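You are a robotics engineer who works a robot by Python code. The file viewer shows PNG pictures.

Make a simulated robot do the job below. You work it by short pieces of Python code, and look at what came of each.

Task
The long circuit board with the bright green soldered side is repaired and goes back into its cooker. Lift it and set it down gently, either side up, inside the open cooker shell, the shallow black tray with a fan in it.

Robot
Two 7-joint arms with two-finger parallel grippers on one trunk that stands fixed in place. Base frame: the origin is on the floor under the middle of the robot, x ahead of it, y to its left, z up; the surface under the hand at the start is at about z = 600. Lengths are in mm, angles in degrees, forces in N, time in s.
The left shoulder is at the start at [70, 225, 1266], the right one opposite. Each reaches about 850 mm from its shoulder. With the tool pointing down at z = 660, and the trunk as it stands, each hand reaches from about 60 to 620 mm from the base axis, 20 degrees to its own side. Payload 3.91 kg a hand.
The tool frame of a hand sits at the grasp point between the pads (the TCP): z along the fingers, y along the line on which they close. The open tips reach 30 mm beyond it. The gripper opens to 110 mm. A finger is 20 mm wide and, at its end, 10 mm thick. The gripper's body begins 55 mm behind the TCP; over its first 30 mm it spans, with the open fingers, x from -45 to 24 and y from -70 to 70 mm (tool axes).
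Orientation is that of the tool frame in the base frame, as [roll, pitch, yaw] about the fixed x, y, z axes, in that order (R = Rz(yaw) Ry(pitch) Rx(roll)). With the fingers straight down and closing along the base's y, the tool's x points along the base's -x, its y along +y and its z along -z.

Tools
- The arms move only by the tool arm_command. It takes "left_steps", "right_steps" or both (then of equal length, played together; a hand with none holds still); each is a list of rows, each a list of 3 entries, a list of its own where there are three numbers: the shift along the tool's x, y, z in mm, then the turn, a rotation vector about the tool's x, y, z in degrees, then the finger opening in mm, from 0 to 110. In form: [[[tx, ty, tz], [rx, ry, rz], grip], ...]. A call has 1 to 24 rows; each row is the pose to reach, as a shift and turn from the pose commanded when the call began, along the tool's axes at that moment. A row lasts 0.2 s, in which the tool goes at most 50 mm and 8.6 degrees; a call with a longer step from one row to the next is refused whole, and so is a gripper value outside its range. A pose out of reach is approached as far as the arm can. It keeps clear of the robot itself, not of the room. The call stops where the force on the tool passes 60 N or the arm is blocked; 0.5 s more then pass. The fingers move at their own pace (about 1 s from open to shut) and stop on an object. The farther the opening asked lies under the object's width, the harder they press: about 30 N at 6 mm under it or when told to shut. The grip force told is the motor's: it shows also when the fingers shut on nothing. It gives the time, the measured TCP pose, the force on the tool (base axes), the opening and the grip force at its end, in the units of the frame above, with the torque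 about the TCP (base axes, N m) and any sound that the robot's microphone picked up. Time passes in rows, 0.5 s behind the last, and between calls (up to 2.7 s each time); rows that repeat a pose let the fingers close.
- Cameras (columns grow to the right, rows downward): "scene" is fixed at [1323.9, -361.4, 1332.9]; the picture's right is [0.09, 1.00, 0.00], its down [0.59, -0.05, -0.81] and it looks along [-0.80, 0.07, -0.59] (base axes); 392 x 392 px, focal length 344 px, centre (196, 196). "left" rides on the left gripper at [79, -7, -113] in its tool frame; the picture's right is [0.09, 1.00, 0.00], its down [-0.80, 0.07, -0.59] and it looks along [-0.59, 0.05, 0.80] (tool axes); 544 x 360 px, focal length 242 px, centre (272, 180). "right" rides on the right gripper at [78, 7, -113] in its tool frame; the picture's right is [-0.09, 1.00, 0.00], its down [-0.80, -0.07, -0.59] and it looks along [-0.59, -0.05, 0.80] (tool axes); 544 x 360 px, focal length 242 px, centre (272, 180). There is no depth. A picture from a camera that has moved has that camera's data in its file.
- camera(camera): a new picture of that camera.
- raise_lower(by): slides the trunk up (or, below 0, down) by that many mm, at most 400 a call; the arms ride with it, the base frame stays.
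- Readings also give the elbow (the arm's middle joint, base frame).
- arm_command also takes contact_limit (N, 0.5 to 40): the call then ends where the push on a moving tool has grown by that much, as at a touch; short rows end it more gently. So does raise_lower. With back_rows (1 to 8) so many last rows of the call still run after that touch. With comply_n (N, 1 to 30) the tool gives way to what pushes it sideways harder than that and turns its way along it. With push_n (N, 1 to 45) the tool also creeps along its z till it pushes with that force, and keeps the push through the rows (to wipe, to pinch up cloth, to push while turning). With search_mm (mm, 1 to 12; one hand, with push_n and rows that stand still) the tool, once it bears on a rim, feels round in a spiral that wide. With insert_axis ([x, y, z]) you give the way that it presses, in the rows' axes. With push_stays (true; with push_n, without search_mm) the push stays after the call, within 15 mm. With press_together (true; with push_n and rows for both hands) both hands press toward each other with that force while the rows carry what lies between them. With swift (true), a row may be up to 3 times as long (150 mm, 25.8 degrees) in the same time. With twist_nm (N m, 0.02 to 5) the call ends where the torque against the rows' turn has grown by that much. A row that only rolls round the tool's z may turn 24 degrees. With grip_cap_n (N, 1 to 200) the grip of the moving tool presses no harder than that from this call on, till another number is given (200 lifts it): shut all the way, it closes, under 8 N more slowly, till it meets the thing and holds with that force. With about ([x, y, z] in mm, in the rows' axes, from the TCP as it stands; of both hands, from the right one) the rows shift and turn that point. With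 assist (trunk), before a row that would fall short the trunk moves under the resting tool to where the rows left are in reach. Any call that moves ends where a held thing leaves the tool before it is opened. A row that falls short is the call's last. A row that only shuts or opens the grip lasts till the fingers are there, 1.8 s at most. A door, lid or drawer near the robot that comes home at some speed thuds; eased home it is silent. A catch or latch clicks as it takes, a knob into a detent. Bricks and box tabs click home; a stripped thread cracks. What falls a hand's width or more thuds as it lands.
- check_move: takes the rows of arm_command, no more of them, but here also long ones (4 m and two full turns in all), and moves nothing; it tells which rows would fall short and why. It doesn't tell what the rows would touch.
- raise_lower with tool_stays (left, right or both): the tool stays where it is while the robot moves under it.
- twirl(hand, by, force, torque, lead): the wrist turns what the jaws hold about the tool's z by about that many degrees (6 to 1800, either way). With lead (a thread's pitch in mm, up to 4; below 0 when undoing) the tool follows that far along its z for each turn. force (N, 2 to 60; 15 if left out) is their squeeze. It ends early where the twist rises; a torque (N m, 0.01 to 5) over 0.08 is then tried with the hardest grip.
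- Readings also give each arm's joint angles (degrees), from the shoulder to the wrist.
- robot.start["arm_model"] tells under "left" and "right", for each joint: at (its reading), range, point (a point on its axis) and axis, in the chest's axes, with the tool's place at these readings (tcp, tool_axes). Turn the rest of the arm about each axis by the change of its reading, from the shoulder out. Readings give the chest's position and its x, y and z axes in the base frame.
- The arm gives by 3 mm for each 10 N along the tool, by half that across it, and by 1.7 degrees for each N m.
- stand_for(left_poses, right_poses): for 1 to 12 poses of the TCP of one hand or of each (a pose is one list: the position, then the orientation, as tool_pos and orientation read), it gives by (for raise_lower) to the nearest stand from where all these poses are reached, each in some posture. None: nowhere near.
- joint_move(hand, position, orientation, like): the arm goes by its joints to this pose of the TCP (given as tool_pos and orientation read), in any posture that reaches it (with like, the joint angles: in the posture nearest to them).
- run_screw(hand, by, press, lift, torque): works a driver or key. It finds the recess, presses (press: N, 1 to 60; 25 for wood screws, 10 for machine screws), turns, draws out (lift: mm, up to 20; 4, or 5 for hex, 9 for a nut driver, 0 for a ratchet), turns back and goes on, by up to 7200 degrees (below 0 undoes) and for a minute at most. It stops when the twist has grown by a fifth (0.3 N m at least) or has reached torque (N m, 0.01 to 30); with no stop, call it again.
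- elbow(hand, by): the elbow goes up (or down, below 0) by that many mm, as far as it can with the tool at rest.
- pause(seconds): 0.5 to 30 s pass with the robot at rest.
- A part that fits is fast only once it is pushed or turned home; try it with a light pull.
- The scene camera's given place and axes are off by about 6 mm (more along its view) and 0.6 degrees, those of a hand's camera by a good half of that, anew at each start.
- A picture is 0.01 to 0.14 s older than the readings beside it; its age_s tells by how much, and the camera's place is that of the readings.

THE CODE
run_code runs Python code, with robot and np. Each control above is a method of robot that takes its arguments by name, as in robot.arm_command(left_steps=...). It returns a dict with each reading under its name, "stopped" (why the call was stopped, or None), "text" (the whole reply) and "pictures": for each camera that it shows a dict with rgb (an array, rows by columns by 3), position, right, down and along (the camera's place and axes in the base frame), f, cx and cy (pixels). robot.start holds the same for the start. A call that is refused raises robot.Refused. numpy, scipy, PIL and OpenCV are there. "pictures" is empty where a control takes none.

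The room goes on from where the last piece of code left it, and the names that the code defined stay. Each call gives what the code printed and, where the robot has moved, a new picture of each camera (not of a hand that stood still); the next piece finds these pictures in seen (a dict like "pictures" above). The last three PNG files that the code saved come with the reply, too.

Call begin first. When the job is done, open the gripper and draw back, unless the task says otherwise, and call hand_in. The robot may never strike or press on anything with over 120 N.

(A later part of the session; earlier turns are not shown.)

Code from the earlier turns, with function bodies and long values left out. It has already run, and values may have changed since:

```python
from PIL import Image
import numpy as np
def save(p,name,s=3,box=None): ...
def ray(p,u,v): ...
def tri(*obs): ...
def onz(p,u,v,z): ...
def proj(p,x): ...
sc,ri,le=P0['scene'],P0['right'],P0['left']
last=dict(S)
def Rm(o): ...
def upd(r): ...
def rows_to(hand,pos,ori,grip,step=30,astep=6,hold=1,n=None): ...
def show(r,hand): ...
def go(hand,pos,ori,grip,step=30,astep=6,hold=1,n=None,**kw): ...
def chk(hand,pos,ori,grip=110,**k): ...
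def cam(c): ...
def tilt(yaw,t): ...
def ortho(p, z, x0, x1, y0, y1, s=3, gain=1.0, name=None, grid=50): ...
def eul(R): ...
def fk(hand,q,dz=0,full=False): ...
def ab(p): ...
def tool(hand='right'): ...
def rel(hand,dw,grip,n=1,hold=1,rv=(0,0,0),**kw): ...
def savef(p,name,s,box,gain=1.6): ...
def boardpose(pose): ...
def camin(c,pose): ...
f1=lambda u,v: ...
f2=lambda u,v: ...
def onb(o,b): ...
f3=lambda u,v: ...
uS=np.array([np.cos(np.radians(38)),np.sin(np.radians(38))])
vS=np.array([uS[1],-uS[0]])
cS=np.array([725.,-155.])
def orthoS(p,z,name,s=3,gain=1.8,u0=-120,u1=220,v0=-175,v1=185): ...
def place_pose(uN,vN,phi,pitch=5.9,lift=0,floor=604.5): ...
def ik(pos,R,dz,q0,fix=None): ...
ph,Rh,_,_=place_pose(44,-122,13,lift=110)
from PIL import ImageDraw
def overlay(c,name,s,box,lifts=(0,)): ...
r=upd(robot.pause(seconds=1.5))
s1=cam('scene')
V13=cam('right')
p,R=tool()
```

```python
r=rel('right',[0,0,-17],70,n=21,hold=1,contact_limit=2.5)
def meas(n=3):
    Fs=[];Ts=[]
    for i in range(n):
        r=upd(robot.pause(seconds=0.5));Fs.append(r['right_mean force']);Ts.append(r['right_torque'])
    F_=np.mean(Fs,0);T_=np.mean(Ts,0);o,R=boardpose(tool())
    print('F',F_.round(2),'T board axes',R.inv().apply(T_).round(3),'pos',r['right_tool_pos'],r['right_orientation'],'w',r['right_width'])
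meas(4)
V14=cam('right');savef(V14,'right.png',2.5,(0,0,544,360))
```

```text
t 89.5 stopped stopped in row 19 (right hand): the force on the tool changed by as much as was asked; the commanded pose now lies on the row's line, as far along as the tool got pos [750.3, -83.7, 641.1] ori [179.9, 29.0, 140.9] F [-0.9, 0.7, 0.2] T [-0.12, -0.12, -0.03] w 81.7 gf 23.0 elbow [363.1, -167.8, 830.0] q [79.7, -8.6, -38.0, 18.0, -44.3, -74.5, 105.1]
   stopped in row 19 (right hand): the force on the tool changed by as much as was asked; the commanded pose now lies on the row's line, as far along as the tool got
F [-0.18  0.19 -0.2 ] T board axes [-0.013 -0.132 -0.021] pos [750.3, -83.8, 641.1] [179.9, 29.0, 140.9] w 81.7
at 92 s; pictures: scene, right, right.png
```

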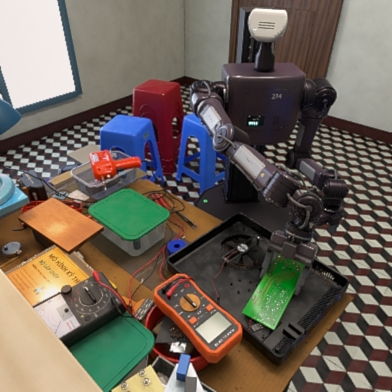

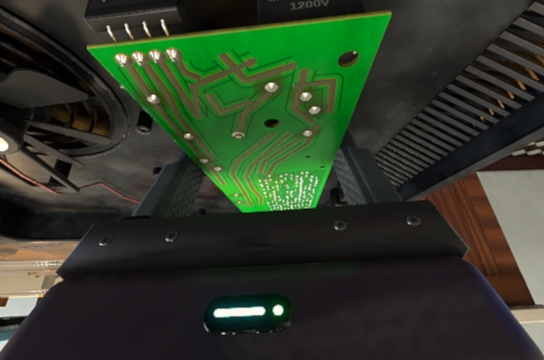

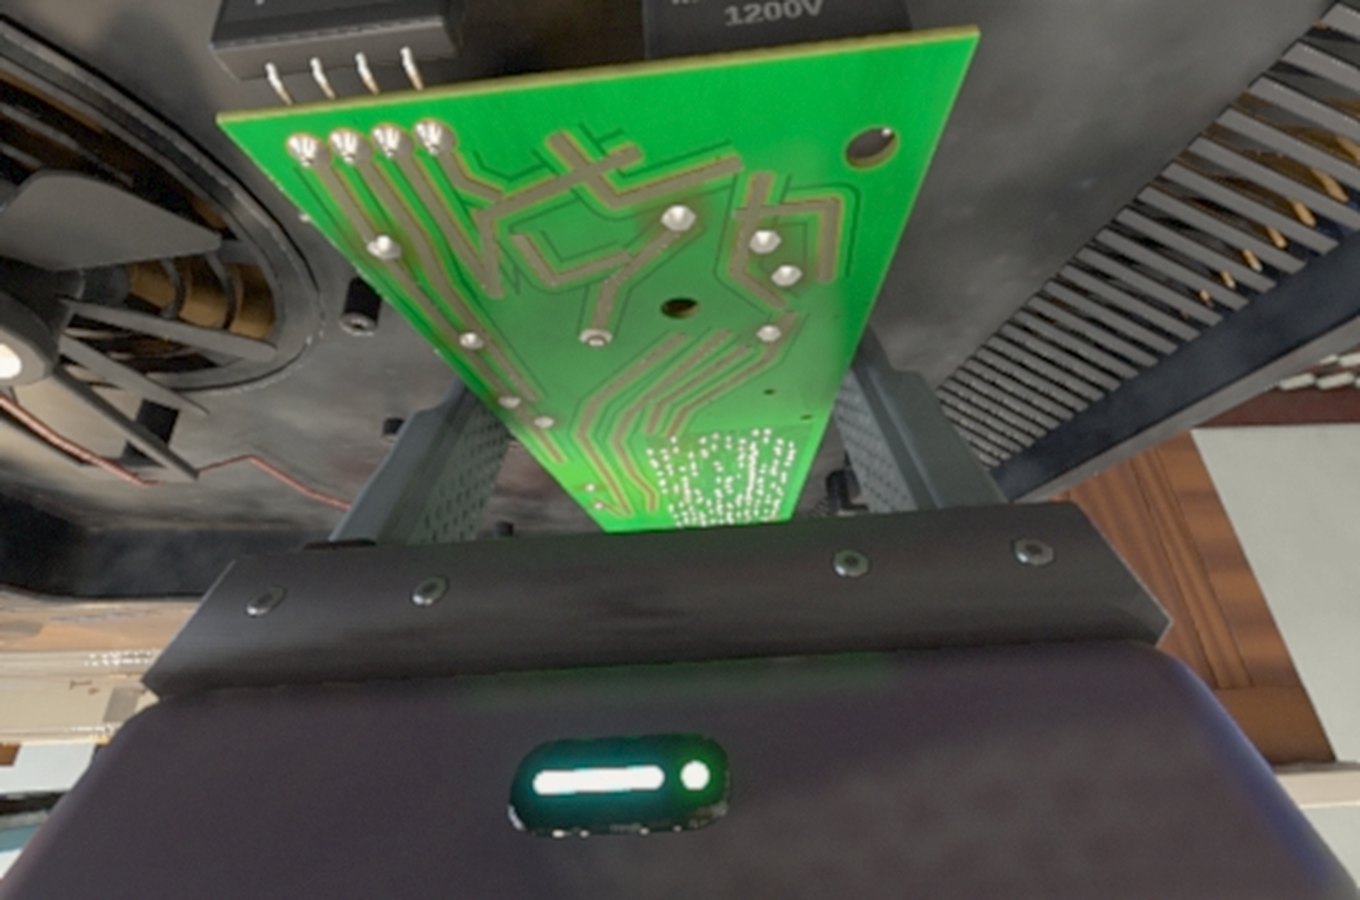

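```python
r=rel('right',[0,0,-3],70,n=8,hold=1,contact_limit=2.5)
meas(4)
V15=cam('right');savef(V15,'right.png',2.5,(0,0,544,360))
```

```text
t 93.2 stopped stopped in row 6 (right hand): the force on the tool changed by as much as was asked; the commanded pose now lies on the row's line, as far along as the tool got pos [750.1, -84.5, 640.5] ori [180.0, 29.0, 141.1] F [0.0, 0.1, 0.7] T [-0.11, -0.05, 0.01] w 81.7 gf 22.8 elbow [362.4, -168.4, 831.3] q [79.6, -8.4, -37.9, 18.2, -44.5, -74.5, 105.2]
   stopped in row 6 (right hand): the force on the tool changed by as much as was asked; the commanded pose now lies on the row's line, as far along as the tool got
F [ 0.02  0.52 -0.19] T board axes [-0.007 -0.099  0.029] pos [750.1, -84.6, 640.5] [180.0, 29.0, 141.1] w 81.7
at 95 s; pictures: scene, right.png
```

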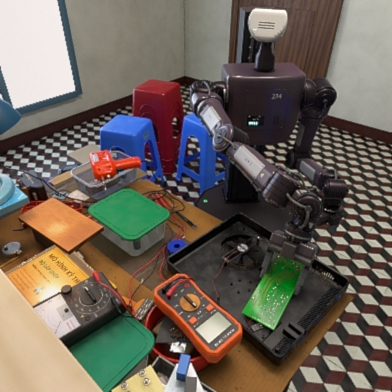

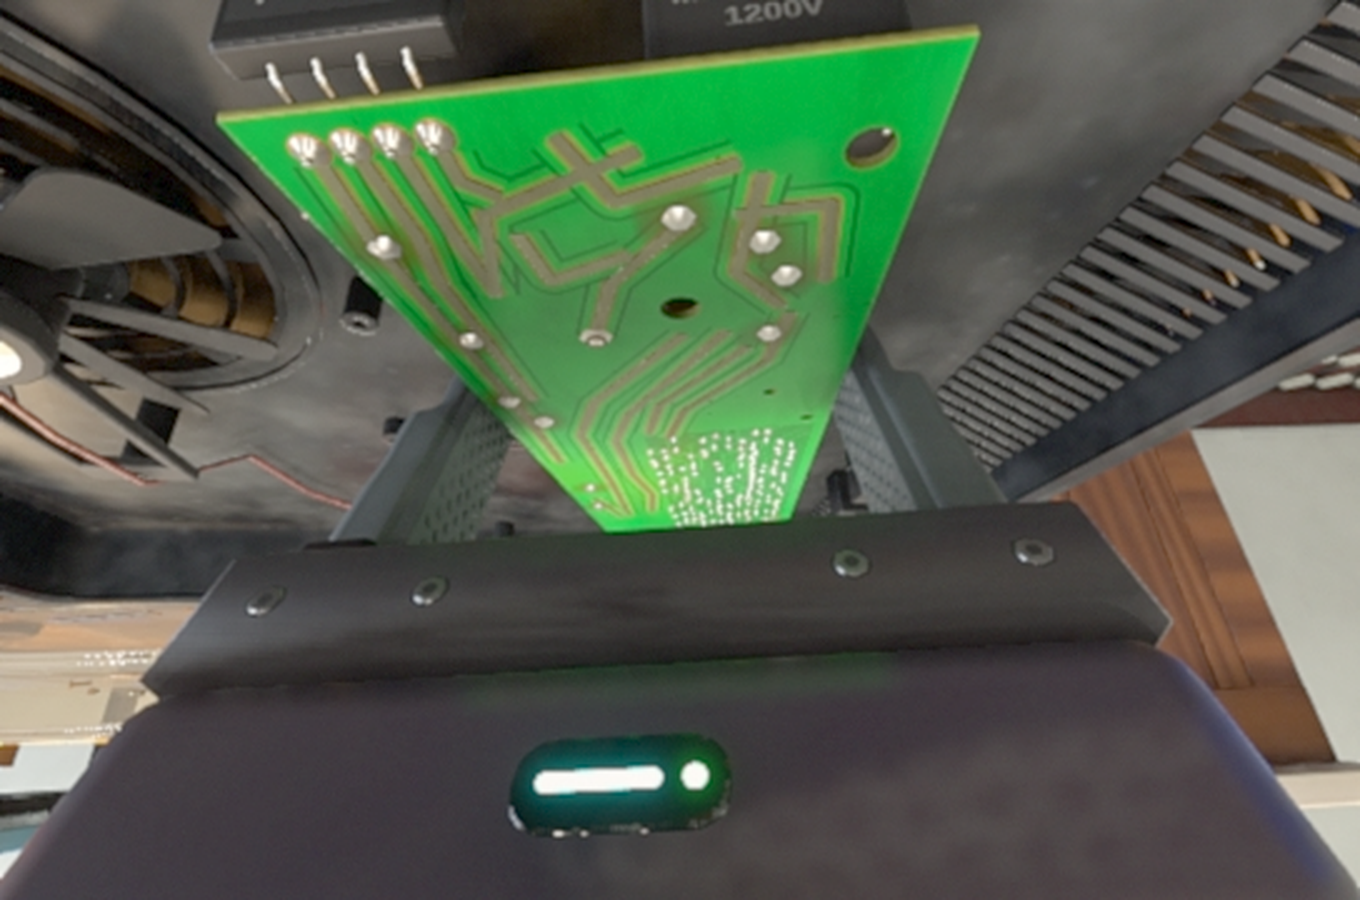

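```python
r=rel('right',[0,0,-1.0],70,n=3,hold=2)
meas(4)
V16=cam('right')
print(np.abs(V16['rgb'][10:120,120:330].astype(float)-V15['rgb'][10:120,120:330]).mean(),np.abs(V14['rgb'][10:120,120:330].astype(float)-V15['rgb'][10:120,120:330]).mean())
```

```text
t 96.3 stopped None pos [750.1, -84.6, 640.5] ori [179.9, 29.0, 141.0] F [0.2, -0.6, 1.1] T [-0.08, -0.1, 0.03] w 81.7 gf 22.7 elbow [362.4, -168.4, 831.3] q [79.6, -8.4, -37.9, 18.1, -44.4, -74.4, 105.1]
   left_mean force: [-0.11, 0.03, 0.02]
   right_mean force: [0.06, -0.09, 1.52]
F [ 0.52 -0.09  2.48] T board axes [ 0.013 -0.05   0.014] pos [750.1, -84.6, 640.5] [180.0, 29.0, 141.1] w 81.7
1.3928282828282827 4.087272727272727
at 98 s; pictures: scene
```

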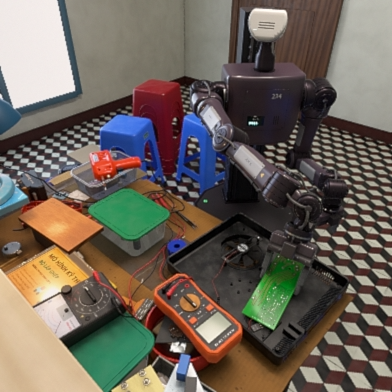

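```python
r=rel('right',[0,0,0.5],70,n=1,hold=1)
r=upd(robot.arm_command(right_steps=[[[0,0,0],[0,0,0],g] for g in (80,84,88,92,96,96,96)]));show(r,'right')
meas(2)
V17=cam('right');savef(V17,'right.png',2.5,(0,0,544,360))
```

```text
t 98.8 stopped None pos [750.1, -84.3, 640.5] ori [-180.0, 28.9, 141.0] F [-0.7, -1.0, 1.5] T [-0.08, -0.1, 0.01] w 81.7 gf 22.8 elbow [363.9, -166.2, 829.5] q [79.7, -8.6, -37.8, 17.9, -44.1, -74.5, 104.9]
t 101.8 stopped None pos [752.3, -83.9, 639.2] ori [-179.7, 28.8, 141.2] F [-0.9, -0.5, 0.1] T [0.02, -0.02, 0.0] w 96.3 gf 0.0 elbow [363.0, -165.6, 832.5] q [80.2, -9.2, -37.7, 16.4, -42.4, -74.2, 103.2]
F [0.08 0.01 0.17] T board axes [ 0.008 -0.012  0.016] pos [752.2, -84.1, 639.1] [-179.7, 28.8, 141.2] w 96.3
at 103 s; pictures: scene, right, right.png
```

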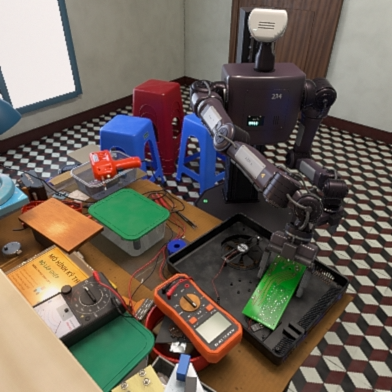

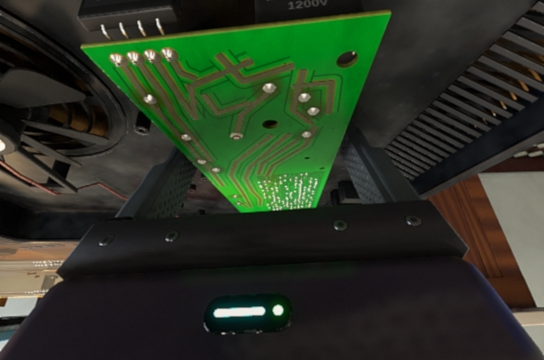

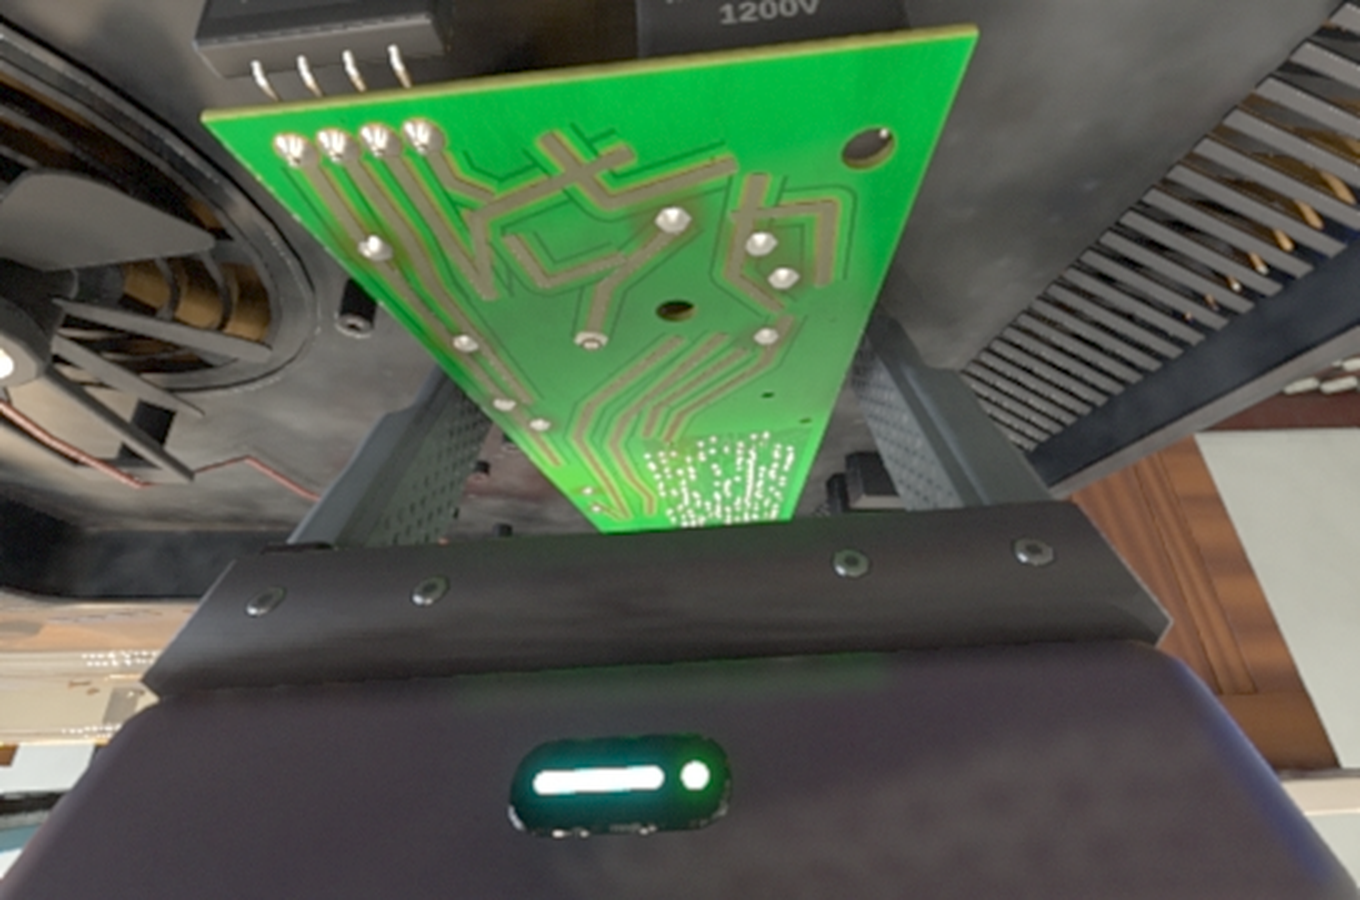

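```python
r=upd(robot.raise_lower(by=40,contact_limit=3));show(r,'right')
if r['stopped'] is None:
    r=upd(robot.raise_lower(by=140));show(r,'right')
    c=chk('right',[660,-70,850],tilt(145,12))
    if 'every row' in c['text']: go('right',[660,-70,850],tilt(145,12),110,step=15,astep=3,hold=2)
V18=cam('right');savef(V18,'right.png',2.5,(0,0,544,360))
s2=cam('scene');save(s2,'scene.png',3)
```

```text
t 105.8 stopped None pos [752.0, -83.6, 679.1] ori [-179.7, 28.8, 141.2] F [-0.3, -0.3, 0.7] T [0.0, 0.01, -0.01] w 96.3 gf 0.1 elbow [363.2, -164.7, 868.9] q [80.2, -9.1, -37.6, 16.6, -42.8, -74.4, 103.5]
t 108.1 stopped None pos [751.3, -84.5, 818.8] ori [-179.7, 28.8, 141.3] F [-0.9, -0.5, -0.2] T [0.03, 0.02, 0.01] w 96.3 gf 0.2 elbow [364.9, -166.6, 1007.6] q [79.9, -8.9, -37.6, 17.1, -43.3, -74.5, 103.9]
every row is in reach
t 112.1 stopped None pos [659.0, -68.5, 850.5] ori [180.0, 12.2, 144.9] F [-0.8, 0.5, -1.2] T [-0.01, -0.01, -0.01] w 110.0 gf 0.1 elbow [318.9, -169.5, 890.6] q [53.8, -9.2, -17.5, 64.4, -2.7, -110.7, 55.9]
at 112 s; pictures: scene, right, left, right.png, scene.png
```

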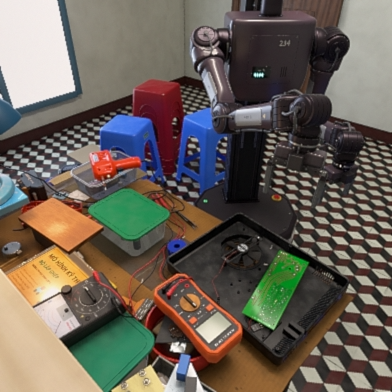

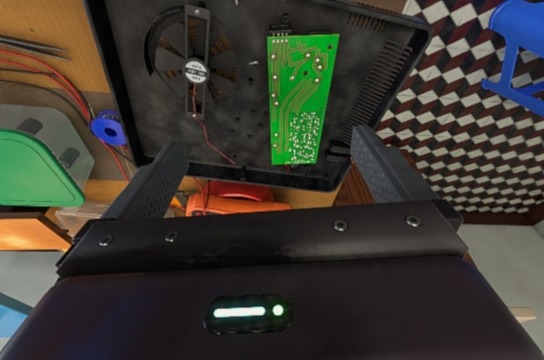

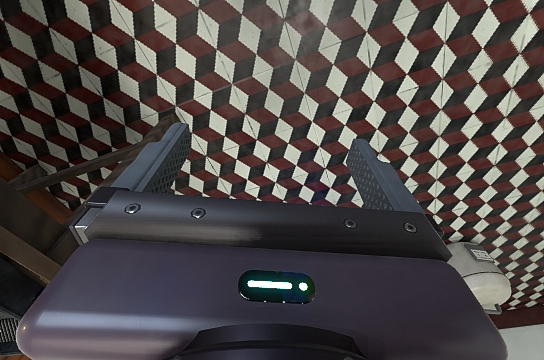

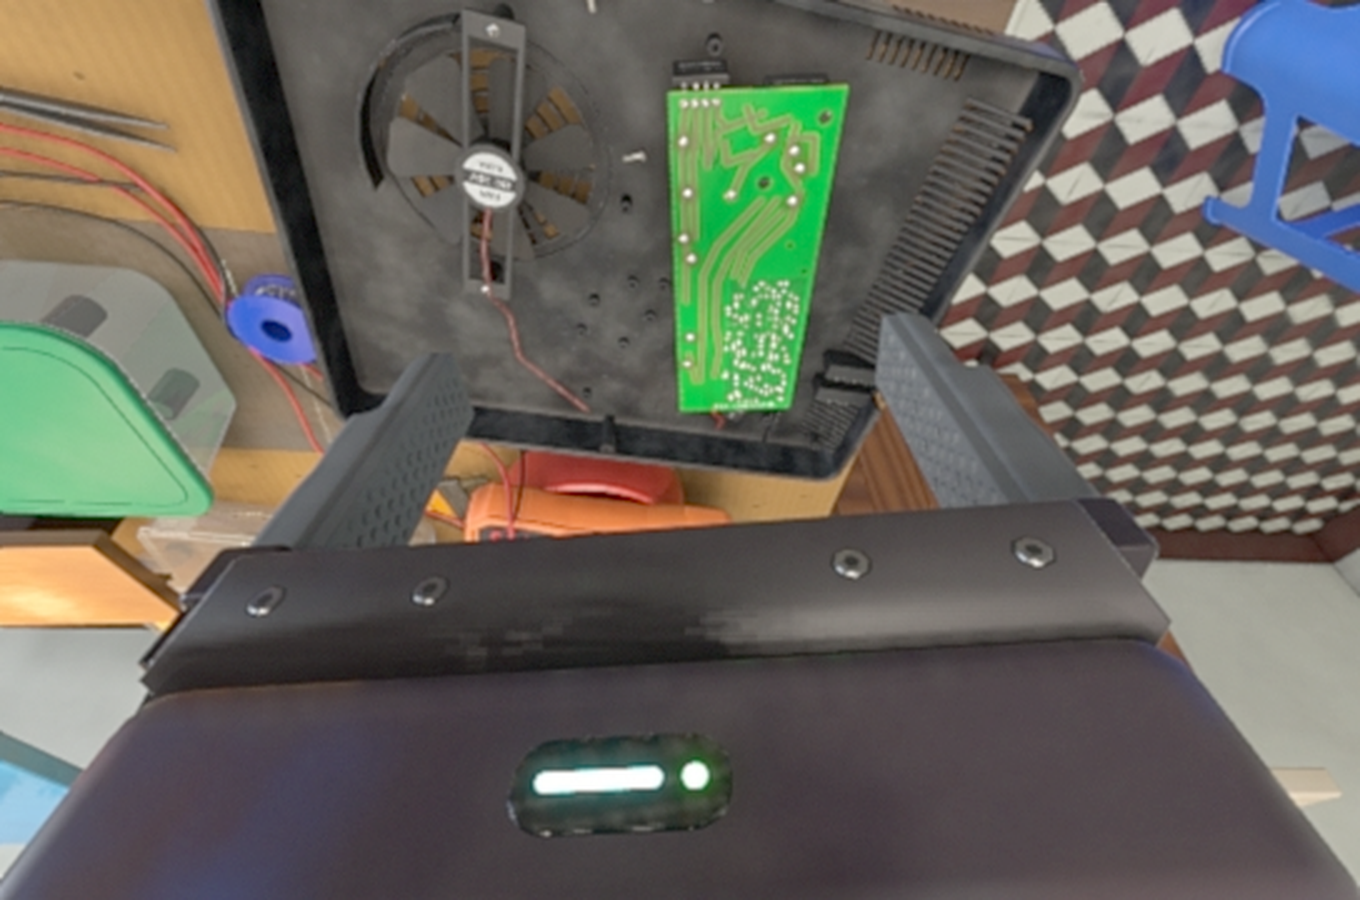

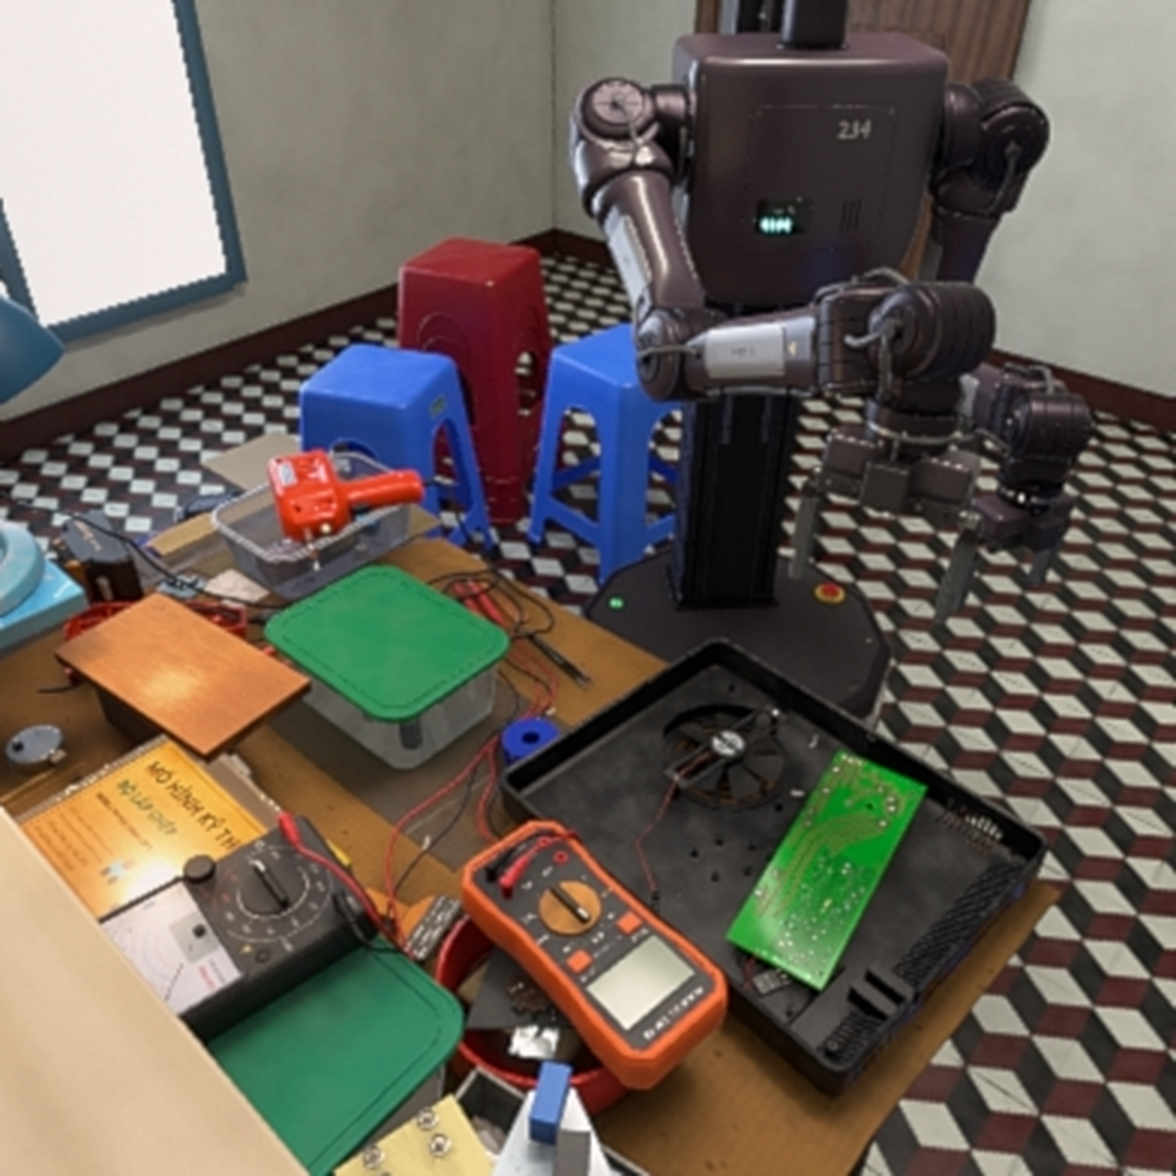

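```python
r=upd(robot.raise_lower(by=120));show(r,'right')
robot.pause(seconds=3)
s3=cam('scene')
for a,b in [((668,91),(838,751)),((849,85),(927,785)),((679,411),(727,938)),((791,409),(822,990))]:
    w=tri((V18,a[0]/2.5,a[1]/2.5),(s2,b[0]/3,b[1]/3));d=w[0][:2]-cS;print(w,'u,v',round(d@uS),round(d@vS))
d=np.abs(s3['rgb'].astype(float)-sc['rgb']).mean(2)
Image.fromarray(np.hstack([s3['rgb'],np.repeat(np.clip(d*3,0,255)[...,None],3,2)]).astype(np.uint8)).resize((1568,784)).save('diff.png')
print(np.abs(s3['rgb'][245:335,238:312].astype(float)-s2['rgb'][245:335,238:312]).mean())
```

```text
t 114.1 stopped None pos [659.6, -68.5, 968.9] ori [180.0, 12.1, 144.9] F [-1.3, 0.1, 0.1] T [0.01, -0.02, -0.03] w 110.0 gf 0.1 elbow [320.9, -174.6, 1010.0] q [53.8, -8.6, -19.5, 64.4, 2.7, -110.5, 51.8]
(array([657.2, -68.4, 635. ]), [0.2, 0.2]) u,v 0 -110
(array([708.6,  -2.6, 638.2]), [0.7, 0.7]) u,v 81 -130
(array([ 834.3, -208.8,  616.1]), [1.6, 1.6]) u,v 53 110
(array([ 887.5, -144.2,  617.2]), [0.1, 0.1]) u,v 135 92
8.489539539539539
at 117 s; pictures: scene, right, left, diff.png
```

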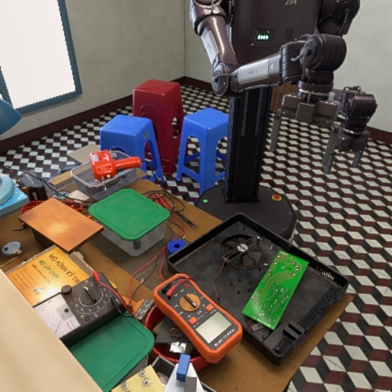

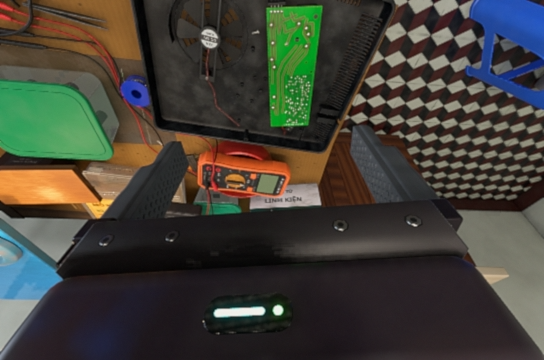

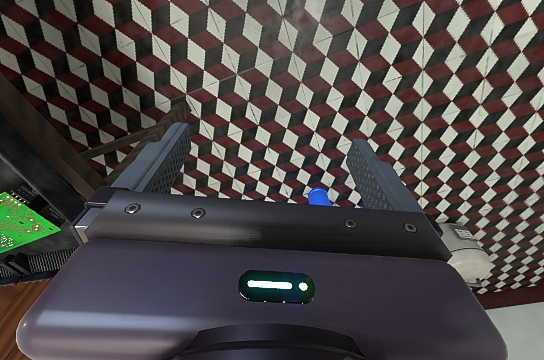

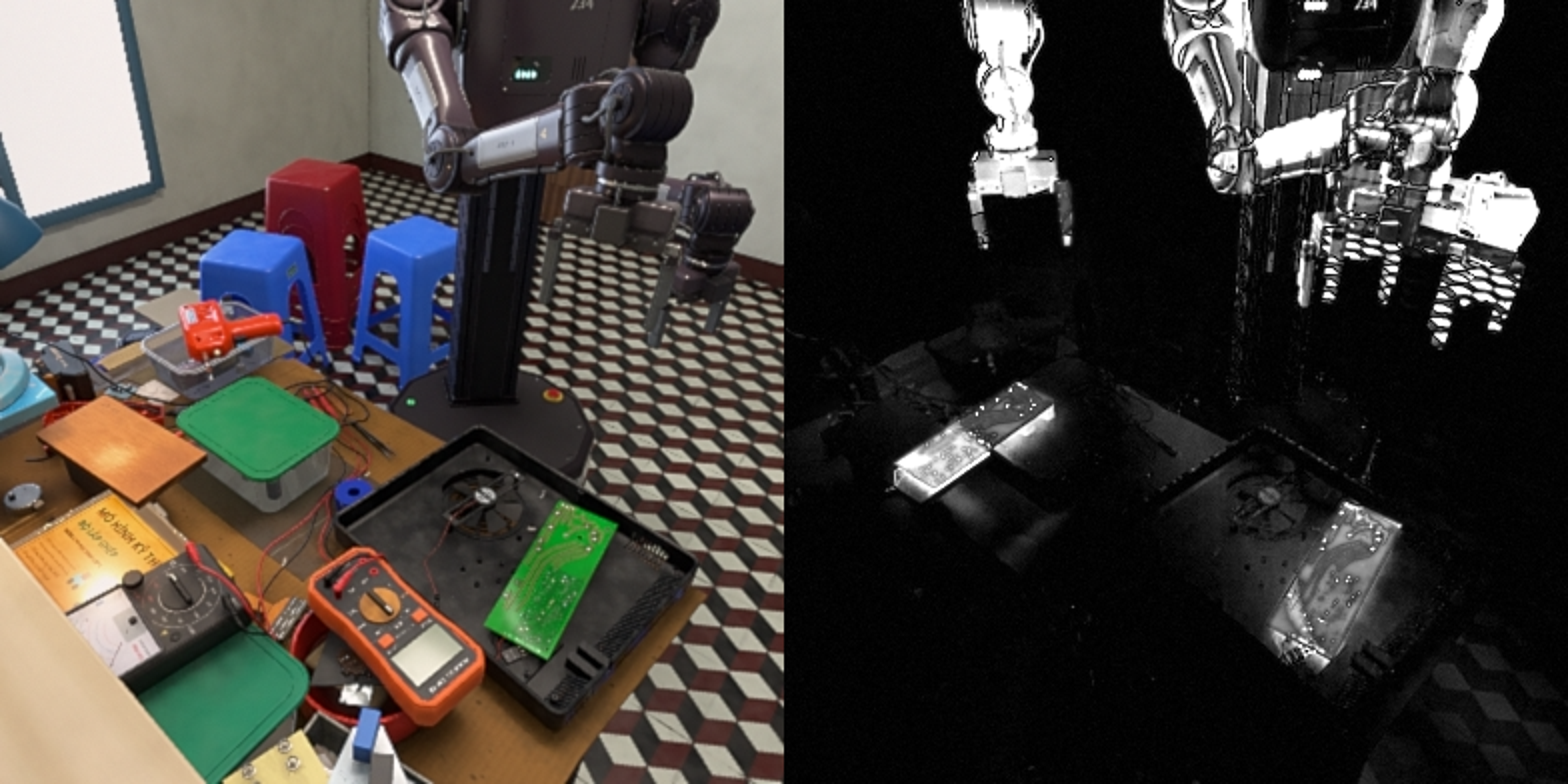

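Request:
hand_in()

```text
Handed in.
```

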